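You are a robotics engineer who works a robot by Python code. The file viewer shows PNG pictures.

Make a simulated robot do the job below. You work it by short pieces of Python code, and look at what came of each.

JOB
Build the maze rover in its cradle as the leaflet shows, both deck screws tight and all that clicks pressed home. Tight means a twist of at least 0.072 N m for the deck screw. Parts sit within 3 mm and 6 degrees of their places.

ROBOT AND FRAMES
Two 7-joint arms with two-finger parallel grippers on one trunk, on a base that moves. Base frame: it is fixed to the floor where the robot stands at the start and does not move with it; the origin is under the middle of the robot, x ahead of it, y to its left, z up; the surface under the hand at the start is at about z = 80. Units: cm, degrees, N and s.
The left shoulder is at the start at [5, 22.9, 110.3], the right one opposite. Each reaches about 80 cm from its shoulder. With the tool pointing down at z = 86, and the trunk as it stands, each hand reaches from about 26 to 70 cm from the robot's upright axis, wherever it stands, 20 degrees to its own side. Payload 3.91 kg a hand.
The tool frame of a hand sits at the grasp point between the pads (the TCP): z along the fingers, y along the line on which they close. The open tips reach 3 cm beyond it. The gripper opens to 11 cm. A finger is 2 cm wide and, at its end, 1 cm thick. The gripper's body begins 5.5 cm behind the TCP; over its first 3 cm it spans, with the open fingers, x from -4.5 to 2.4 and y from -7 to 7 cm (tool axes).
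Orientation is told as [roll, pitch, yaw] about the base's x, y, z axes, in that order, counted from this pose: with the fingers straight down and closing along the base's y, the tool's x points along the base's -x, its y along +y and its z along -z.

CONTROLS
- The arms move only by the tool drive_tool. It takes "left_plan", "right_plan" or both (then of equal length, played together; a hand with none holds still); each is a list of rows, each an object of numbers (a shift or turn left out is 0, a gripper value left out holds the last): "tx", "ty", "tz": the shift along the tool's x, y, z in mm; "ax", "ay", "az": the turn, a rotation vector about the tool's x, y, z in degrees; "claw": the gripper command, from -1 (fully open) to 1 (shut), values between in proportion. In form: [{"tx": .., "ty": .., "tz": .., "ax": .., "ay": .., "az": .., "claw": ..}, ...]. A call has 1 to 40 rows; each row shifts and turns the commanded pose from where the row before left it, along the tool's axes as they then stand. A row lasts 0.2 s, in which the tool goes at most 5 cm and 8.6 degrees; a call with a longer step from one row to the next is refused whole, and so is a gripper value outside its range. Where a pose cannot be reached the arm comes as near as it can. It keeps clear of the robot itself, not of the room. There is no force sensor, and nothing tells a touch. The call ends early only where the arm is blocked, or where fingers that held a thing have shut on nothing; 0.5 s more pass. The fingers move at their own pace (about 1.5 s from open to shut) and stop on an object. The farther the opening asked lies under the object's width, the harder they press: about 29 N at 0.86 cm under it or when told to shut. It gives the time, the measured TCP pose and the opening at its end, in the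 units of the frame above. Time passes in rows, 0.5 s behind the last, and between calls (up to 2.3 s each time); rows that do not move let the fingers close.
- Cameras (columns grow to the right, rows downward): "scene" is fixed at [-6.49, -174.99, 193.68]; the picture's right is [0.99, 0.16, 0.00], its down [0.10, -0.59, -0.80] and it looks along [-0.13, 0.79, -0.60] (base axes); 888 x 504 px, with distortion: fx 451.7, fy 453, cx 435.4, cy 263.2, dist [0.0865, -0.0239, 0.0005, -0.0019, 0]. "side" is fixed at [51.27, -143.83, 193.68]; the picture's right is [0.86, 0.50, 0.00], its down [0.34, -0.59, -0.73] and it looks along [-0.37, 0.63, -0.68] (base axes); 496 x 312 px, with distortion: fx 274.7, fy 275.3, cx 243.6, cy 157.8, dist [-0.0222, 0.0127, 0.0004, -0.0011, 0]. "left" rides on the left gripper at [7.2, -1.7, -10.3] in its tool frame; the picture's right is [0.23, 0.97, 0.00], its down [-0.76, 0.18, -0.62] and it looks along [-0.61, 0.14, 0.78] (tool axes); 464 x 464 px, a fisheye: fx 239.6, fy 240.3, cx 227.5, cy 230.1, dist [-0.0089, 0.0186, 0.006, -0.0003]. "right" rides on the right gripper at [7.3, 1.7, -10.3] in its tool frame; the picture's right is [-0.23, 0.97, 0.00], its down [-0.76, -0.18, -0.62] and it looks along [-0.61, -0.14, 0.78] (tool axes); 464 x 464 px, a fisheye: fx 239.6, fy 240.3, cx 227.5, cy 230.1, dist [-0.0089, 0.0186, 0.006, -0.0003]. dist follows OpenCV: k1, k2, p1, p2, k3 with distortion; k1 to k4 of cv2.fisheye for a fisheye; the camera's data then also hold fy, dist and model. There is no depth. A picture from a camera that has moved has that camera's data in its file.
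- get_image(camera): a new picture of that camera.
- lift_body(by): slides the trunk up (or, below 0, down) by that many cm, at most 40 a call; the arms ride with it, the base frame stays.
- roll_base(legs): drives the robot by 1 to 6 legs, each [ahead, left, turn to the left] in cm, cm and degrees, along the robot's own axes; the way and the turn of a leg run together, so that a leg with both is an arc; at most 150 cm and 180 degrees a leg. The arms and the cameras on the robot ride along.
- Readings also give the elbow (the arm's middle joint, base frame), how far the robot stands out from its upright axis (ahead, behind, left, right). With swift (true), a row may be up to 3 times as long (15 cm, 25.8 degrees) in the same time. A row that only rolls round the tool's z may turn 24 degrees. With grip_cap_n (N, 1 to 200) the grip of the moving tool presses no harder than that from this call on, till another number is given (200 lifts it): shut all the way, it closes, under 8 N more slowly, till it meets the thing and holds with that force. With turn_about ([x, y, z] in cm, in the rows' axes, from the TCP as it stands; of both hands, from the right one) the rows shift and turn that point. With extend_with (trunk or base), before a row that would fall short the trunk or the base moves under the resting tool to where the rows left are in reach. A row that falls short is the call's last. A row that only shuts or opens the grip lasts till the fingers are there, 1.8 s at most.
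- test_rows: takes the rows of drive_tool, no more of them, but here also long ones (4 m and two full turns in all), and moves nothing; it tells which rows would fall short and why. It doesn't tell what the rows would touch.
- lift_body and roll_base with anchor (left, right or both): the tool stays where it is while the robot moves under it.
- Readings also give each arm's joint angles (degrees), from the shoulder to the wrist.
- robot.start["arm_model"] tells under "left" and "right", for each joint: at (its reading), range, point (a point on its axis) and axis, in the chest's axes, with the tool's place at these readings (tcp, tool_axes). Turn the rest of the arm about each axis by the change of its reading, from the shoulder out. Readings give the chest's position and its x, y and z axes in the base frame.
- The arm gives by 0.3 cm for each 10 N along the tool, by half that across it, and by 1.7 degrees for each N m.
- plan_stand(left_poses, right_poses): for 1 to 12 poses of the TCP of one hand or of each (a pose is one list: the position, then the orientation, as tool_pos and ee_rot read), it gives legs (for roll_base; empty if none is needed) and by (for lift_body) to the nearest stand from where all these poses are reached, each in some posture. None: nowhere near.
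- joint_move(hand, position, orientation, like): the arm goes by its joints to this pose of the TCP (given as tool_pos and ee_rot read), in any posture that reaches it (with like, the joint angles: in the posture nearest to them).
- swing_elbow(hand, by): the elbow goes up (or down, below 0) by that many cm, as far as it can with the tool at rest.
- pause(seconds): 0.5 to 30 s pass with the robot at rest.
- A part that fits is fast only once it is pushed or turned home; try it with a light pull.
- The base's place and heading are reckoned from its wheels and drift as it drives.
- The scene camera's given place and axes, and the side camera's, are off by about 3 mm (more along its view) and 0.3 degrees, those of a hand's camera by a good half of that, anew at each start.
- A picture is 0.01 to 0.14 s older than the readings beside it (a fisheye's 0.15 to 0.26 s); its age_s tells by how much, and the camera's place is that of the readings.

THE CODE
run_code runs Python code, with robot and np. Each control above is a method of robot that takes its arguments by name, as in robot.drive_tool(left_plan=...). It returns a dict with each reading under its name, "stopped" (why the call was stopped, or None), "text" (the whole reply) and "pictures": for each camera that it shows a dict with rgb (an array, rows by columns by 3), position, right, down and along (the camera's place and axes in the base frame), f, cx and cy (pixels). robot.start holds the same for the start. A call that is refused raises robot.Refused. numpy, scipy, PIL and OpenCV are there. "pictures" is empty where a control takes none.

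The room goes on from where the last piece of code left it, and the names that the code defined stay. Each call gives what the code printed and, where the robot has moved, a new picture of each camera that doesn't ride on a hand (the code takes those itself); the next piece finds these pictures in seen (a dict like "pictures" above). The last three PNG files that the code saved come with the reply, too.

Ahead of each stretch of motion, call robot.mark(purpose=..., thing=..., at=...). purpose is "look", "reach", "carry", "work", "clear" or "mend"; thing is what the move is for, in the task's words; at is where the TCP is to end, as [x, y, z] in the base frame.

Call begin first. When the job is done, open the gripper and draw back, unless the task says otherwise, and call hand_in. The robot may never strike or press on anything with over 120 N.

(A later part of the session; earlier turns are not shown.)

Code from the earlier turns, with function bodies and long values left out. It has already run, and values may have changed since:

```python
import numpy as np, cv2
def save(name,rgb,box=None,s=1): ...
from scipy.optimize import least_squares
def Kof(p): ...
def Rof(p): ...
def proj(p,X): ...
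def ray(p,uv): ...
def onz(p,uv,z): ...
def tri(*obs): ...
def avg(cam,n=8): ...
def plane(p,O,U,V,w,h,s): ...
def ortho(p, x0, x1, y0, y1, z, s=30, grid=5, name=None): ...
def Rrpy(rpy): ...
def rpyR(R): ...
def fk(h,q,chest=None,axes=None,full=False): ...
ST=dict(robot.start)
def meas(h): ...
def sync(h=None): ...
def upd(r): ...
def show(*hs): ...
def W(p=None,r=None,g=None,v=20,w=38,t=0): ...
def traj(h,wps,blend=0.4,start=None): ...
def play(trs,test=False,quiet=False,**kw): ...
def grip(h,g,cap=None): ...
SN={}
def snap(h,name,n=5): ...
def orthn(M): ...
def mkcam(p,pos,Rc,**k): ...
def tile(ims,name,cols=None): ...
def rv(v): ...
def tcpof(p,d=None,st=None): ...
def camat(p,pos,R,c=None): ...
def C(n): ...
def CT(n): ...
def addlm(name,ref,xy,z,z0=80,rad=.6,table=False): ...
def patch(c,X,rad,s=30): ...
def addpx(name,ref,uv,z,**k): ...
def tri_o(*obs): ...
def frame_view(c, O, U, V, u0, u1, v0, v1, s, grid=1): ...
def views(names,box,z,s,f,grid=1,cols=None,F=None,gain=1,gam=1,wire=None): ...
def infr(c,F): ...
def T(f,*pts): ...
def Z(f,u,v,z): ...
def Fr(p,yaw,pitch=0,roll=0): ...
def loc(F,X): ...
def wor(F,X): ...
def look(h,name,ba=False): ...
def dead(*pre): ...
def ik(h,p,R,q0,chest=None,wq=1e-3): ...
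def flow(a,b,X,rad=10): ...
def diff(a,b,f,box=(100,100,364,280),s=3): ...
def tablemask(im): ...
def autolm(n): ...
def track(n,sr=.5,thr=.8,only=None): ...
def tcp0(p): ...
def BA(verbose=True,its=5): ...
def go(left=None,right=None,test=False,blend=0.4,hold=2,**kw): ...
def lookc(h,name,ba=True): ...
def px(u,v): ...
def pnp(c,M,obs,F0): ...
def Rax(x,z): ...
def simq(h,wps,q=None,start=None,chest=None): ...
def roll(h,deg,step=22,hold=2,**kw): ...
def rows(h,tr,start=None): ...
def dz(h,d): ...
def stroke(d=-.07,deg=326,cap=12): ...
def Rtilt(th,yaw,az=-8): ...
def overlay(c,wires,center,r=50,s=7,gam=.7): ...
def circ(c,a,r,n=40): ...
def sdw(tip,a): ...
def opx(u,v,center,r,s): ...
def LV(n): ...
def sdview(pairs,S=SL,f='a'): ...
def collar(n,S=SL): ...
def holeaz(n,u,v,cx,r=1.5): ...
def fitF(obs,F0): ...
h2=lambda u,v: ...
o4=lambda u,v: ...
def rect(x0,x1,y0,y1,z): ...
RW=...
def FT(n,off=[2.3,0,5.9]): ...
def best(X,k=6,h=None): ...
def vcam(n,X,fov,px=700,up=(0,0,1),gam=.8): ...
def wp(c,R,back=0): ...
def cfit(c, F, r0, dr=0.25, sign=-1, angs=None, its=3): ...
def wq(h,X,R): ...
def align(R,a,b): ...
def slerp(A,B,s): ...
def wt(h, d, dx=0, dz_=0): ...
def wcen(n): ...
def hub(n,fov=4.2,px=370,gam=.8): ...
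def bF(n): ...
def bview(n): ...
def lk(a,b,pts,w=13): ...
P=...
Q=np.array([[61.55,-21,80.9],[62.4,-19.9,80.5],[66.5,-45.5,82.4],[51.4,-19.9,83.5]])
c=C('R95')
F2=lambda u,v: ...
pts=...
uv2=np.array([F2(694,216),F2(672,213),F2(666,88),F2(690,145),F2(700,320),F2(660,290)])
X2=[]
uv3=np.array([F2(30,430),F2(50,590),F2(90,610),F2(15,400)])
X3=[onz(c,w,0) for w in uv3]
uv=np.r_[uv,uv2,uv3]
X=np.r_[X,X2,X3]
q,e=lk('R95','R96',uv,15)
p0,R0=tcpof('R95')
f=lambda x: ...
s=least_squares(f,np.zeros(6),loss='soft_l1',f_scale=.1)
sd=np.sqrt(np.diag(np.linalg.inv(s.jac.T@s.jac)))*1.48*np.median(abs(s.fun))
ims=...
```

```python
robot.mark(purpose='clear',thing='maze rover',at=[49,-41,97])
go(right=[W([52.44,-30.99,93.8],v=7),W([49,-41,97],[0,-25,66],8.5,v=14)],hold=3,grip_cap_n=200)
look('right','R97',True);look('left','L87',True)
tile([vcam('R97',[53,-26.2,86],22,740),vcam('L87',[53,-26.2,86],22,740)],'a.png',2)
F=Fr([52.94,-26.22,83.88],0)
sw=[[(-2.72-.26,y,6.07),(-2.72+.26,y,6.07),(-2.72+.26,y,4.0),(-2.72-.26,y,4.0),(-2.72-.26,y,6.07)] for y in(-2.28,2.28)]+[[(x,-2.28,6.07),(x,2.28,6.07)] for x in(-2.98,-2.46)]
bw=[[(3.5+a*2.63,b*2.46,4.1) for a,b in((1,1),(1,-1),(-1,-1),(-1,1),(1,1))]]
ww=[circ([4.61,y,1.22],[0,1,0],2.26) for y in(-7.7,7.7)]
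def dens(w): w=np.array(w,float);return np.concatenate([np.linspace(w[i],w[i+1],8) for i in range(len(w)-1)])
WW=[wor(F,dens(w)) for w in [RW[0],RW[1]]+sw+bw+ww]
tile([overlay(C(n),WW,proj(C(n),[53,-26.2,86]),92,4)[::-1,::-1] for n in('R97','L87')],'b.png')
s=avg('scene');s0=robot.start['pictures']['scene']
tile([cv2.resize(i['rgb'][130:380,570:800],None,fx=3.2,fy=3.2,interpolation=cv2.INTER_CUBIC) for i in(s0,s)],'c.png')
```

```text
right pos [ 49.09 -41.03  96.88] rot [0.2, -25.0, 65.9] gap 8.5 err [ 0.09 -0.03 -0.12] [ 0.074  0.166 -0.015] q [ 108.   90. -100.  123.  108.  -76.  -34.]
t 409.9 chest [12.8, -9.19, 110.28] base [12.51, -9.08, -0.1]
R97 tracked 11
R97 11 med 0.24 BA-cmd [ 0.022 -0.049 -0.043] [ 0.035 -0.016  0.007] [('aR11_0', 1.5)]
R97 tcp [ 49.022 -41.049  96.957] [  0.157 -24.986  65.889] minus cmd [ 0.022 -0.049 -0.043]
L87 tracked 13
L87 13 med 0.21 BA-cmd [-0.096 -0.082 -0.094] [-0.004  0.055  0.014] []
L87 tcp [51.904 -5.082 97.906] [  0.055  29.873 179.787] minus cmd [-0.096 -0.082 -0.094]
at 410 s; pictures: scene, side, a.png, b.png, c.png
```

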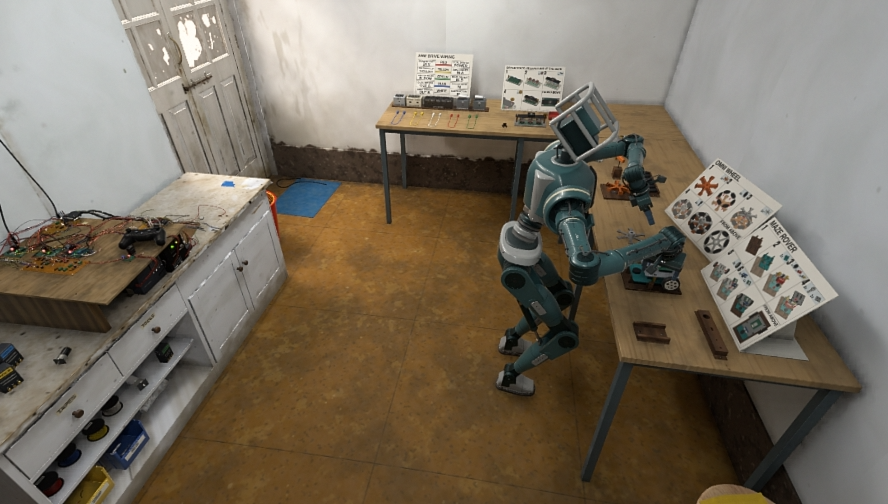

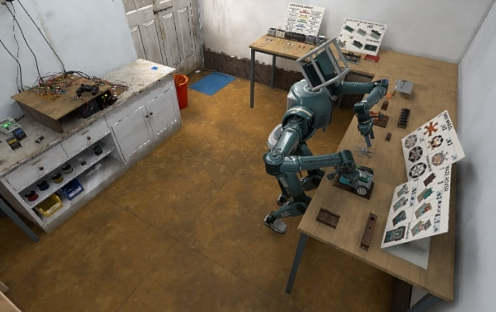

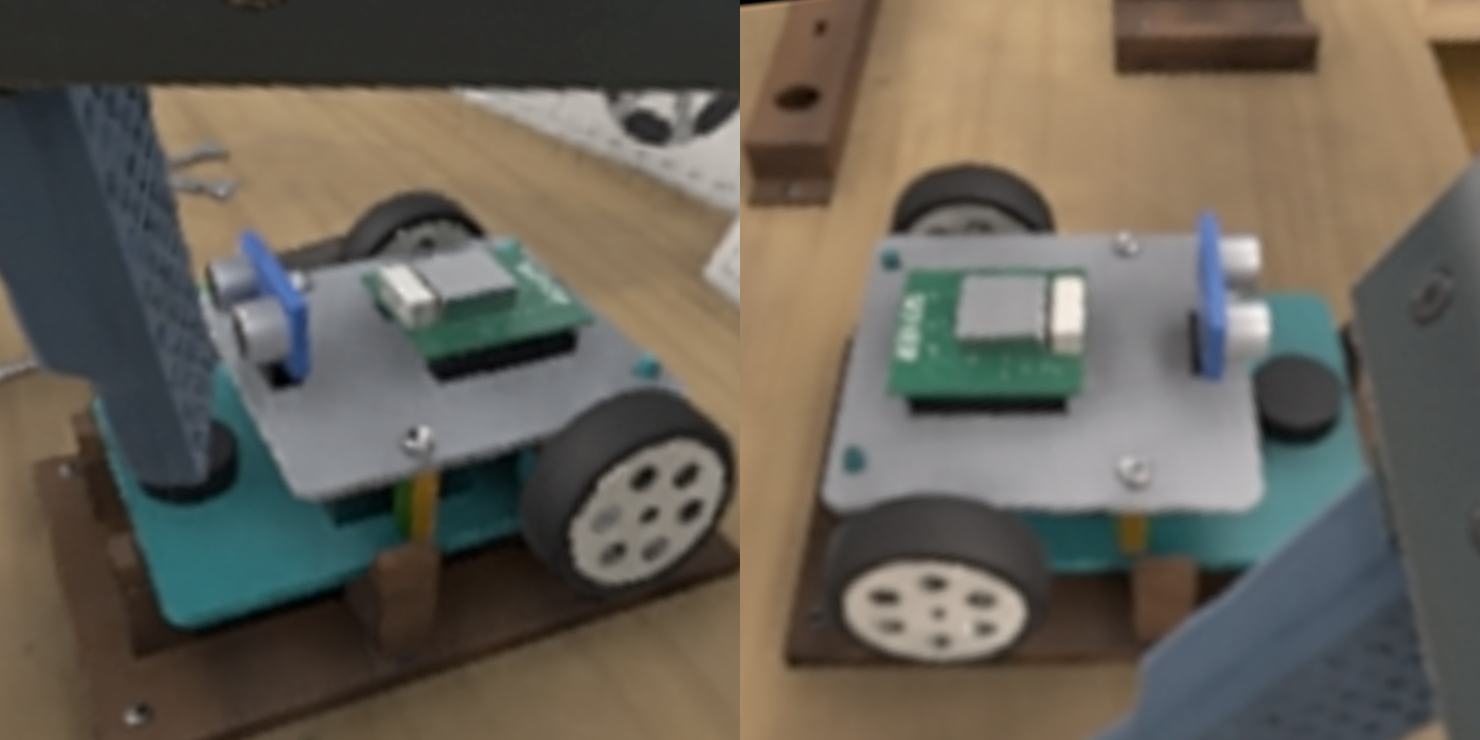

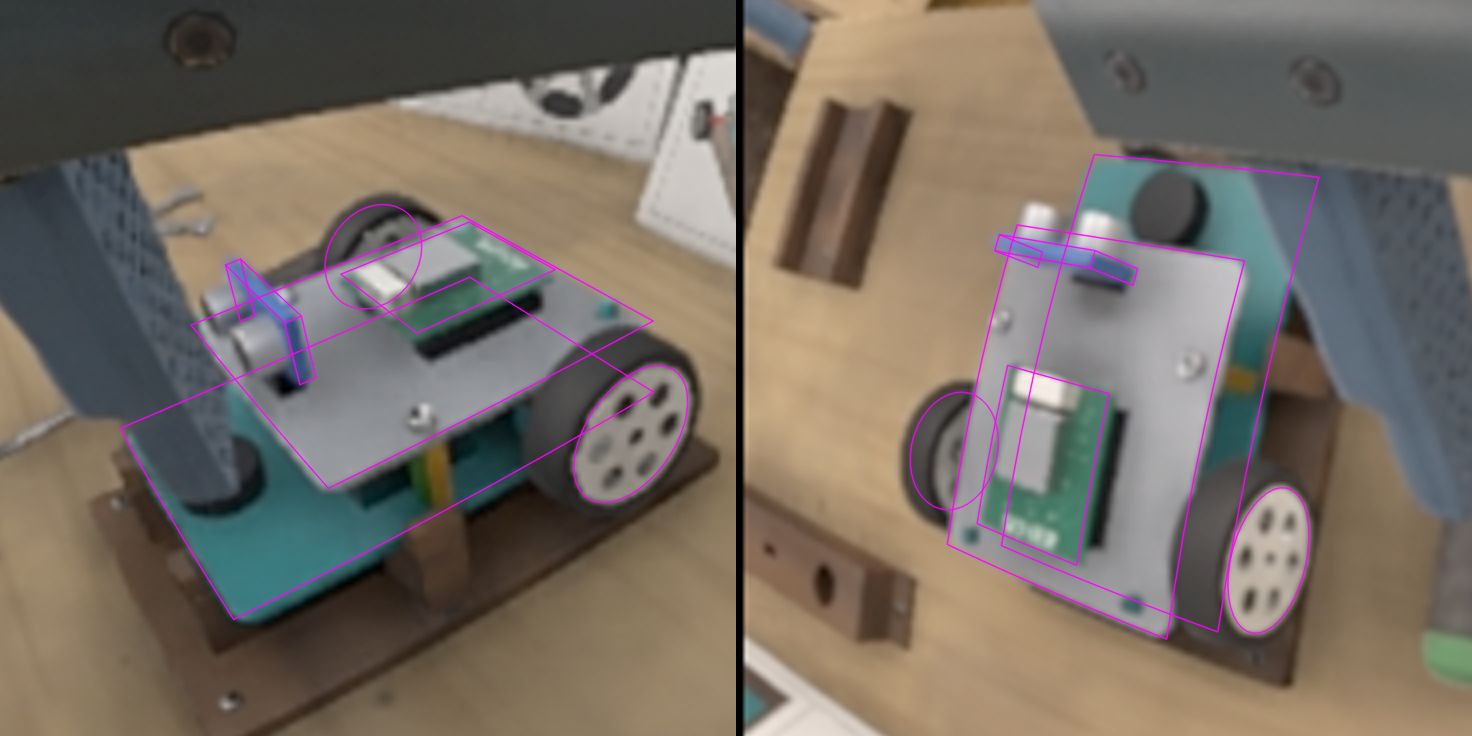

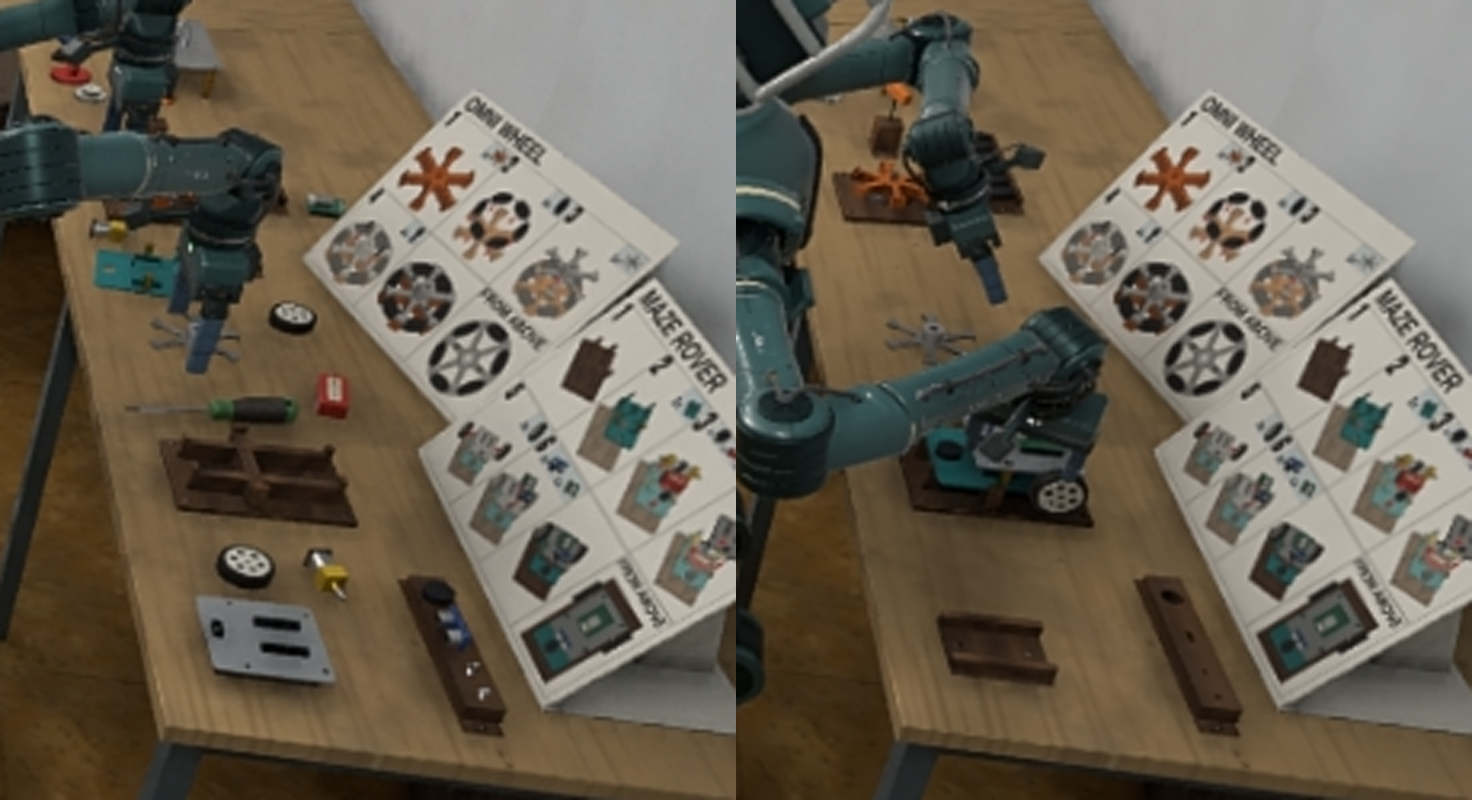

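```python
s=avg('side');s0=robot.start['pictures']['side']
tile([cv2.resize(i['rgb'][50:260,290:480],None,fx=3.8,fy=3.8,interpolation=cv2.INTER_CUBIC) for i in(s0,s)],'c.png')
views(['L37','L87','R77','R26'],(38,63,-17,-9),81.4,36,'b',gam=.8)
```

```text
at 410 s; pictures: c.png, b.png
```

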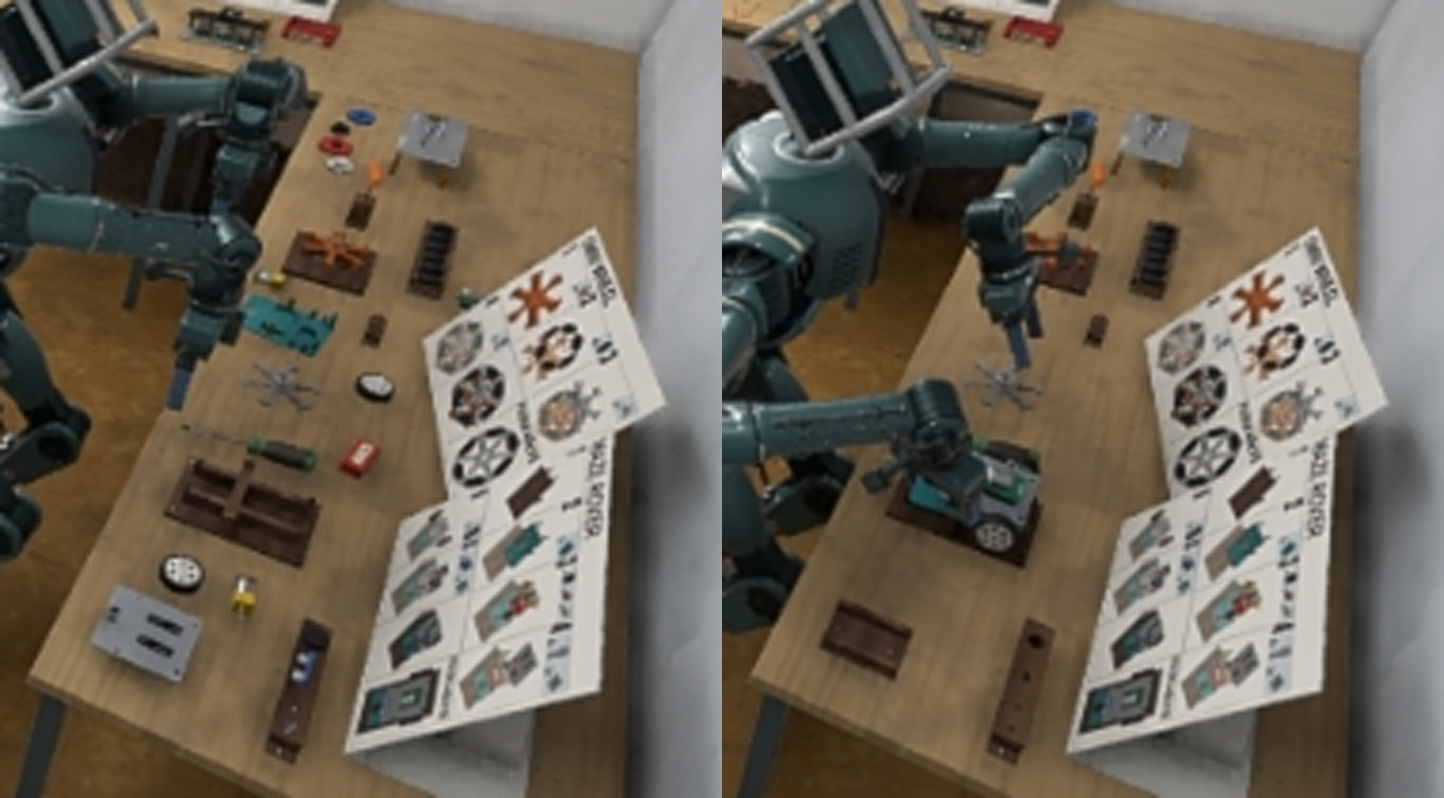

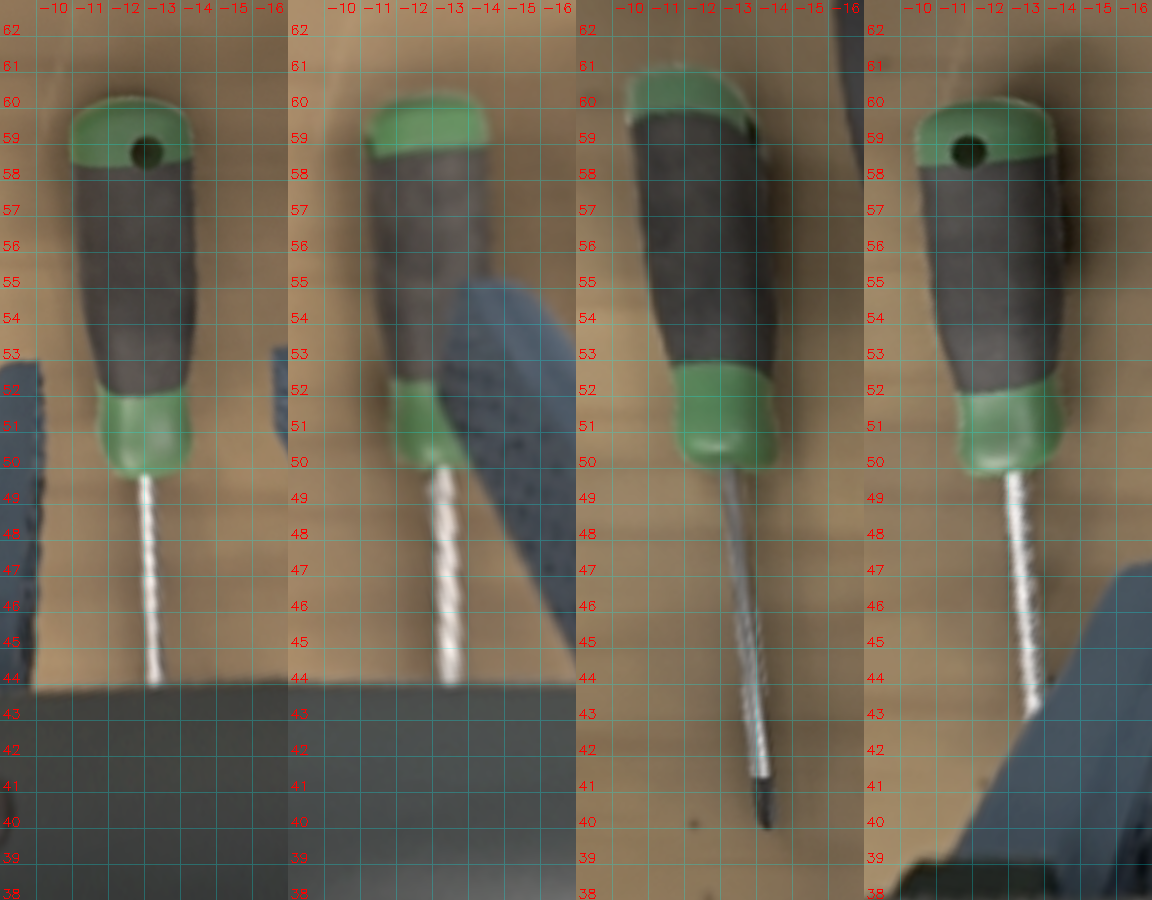

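Request:
hand_in()

```text
Handed in.
```

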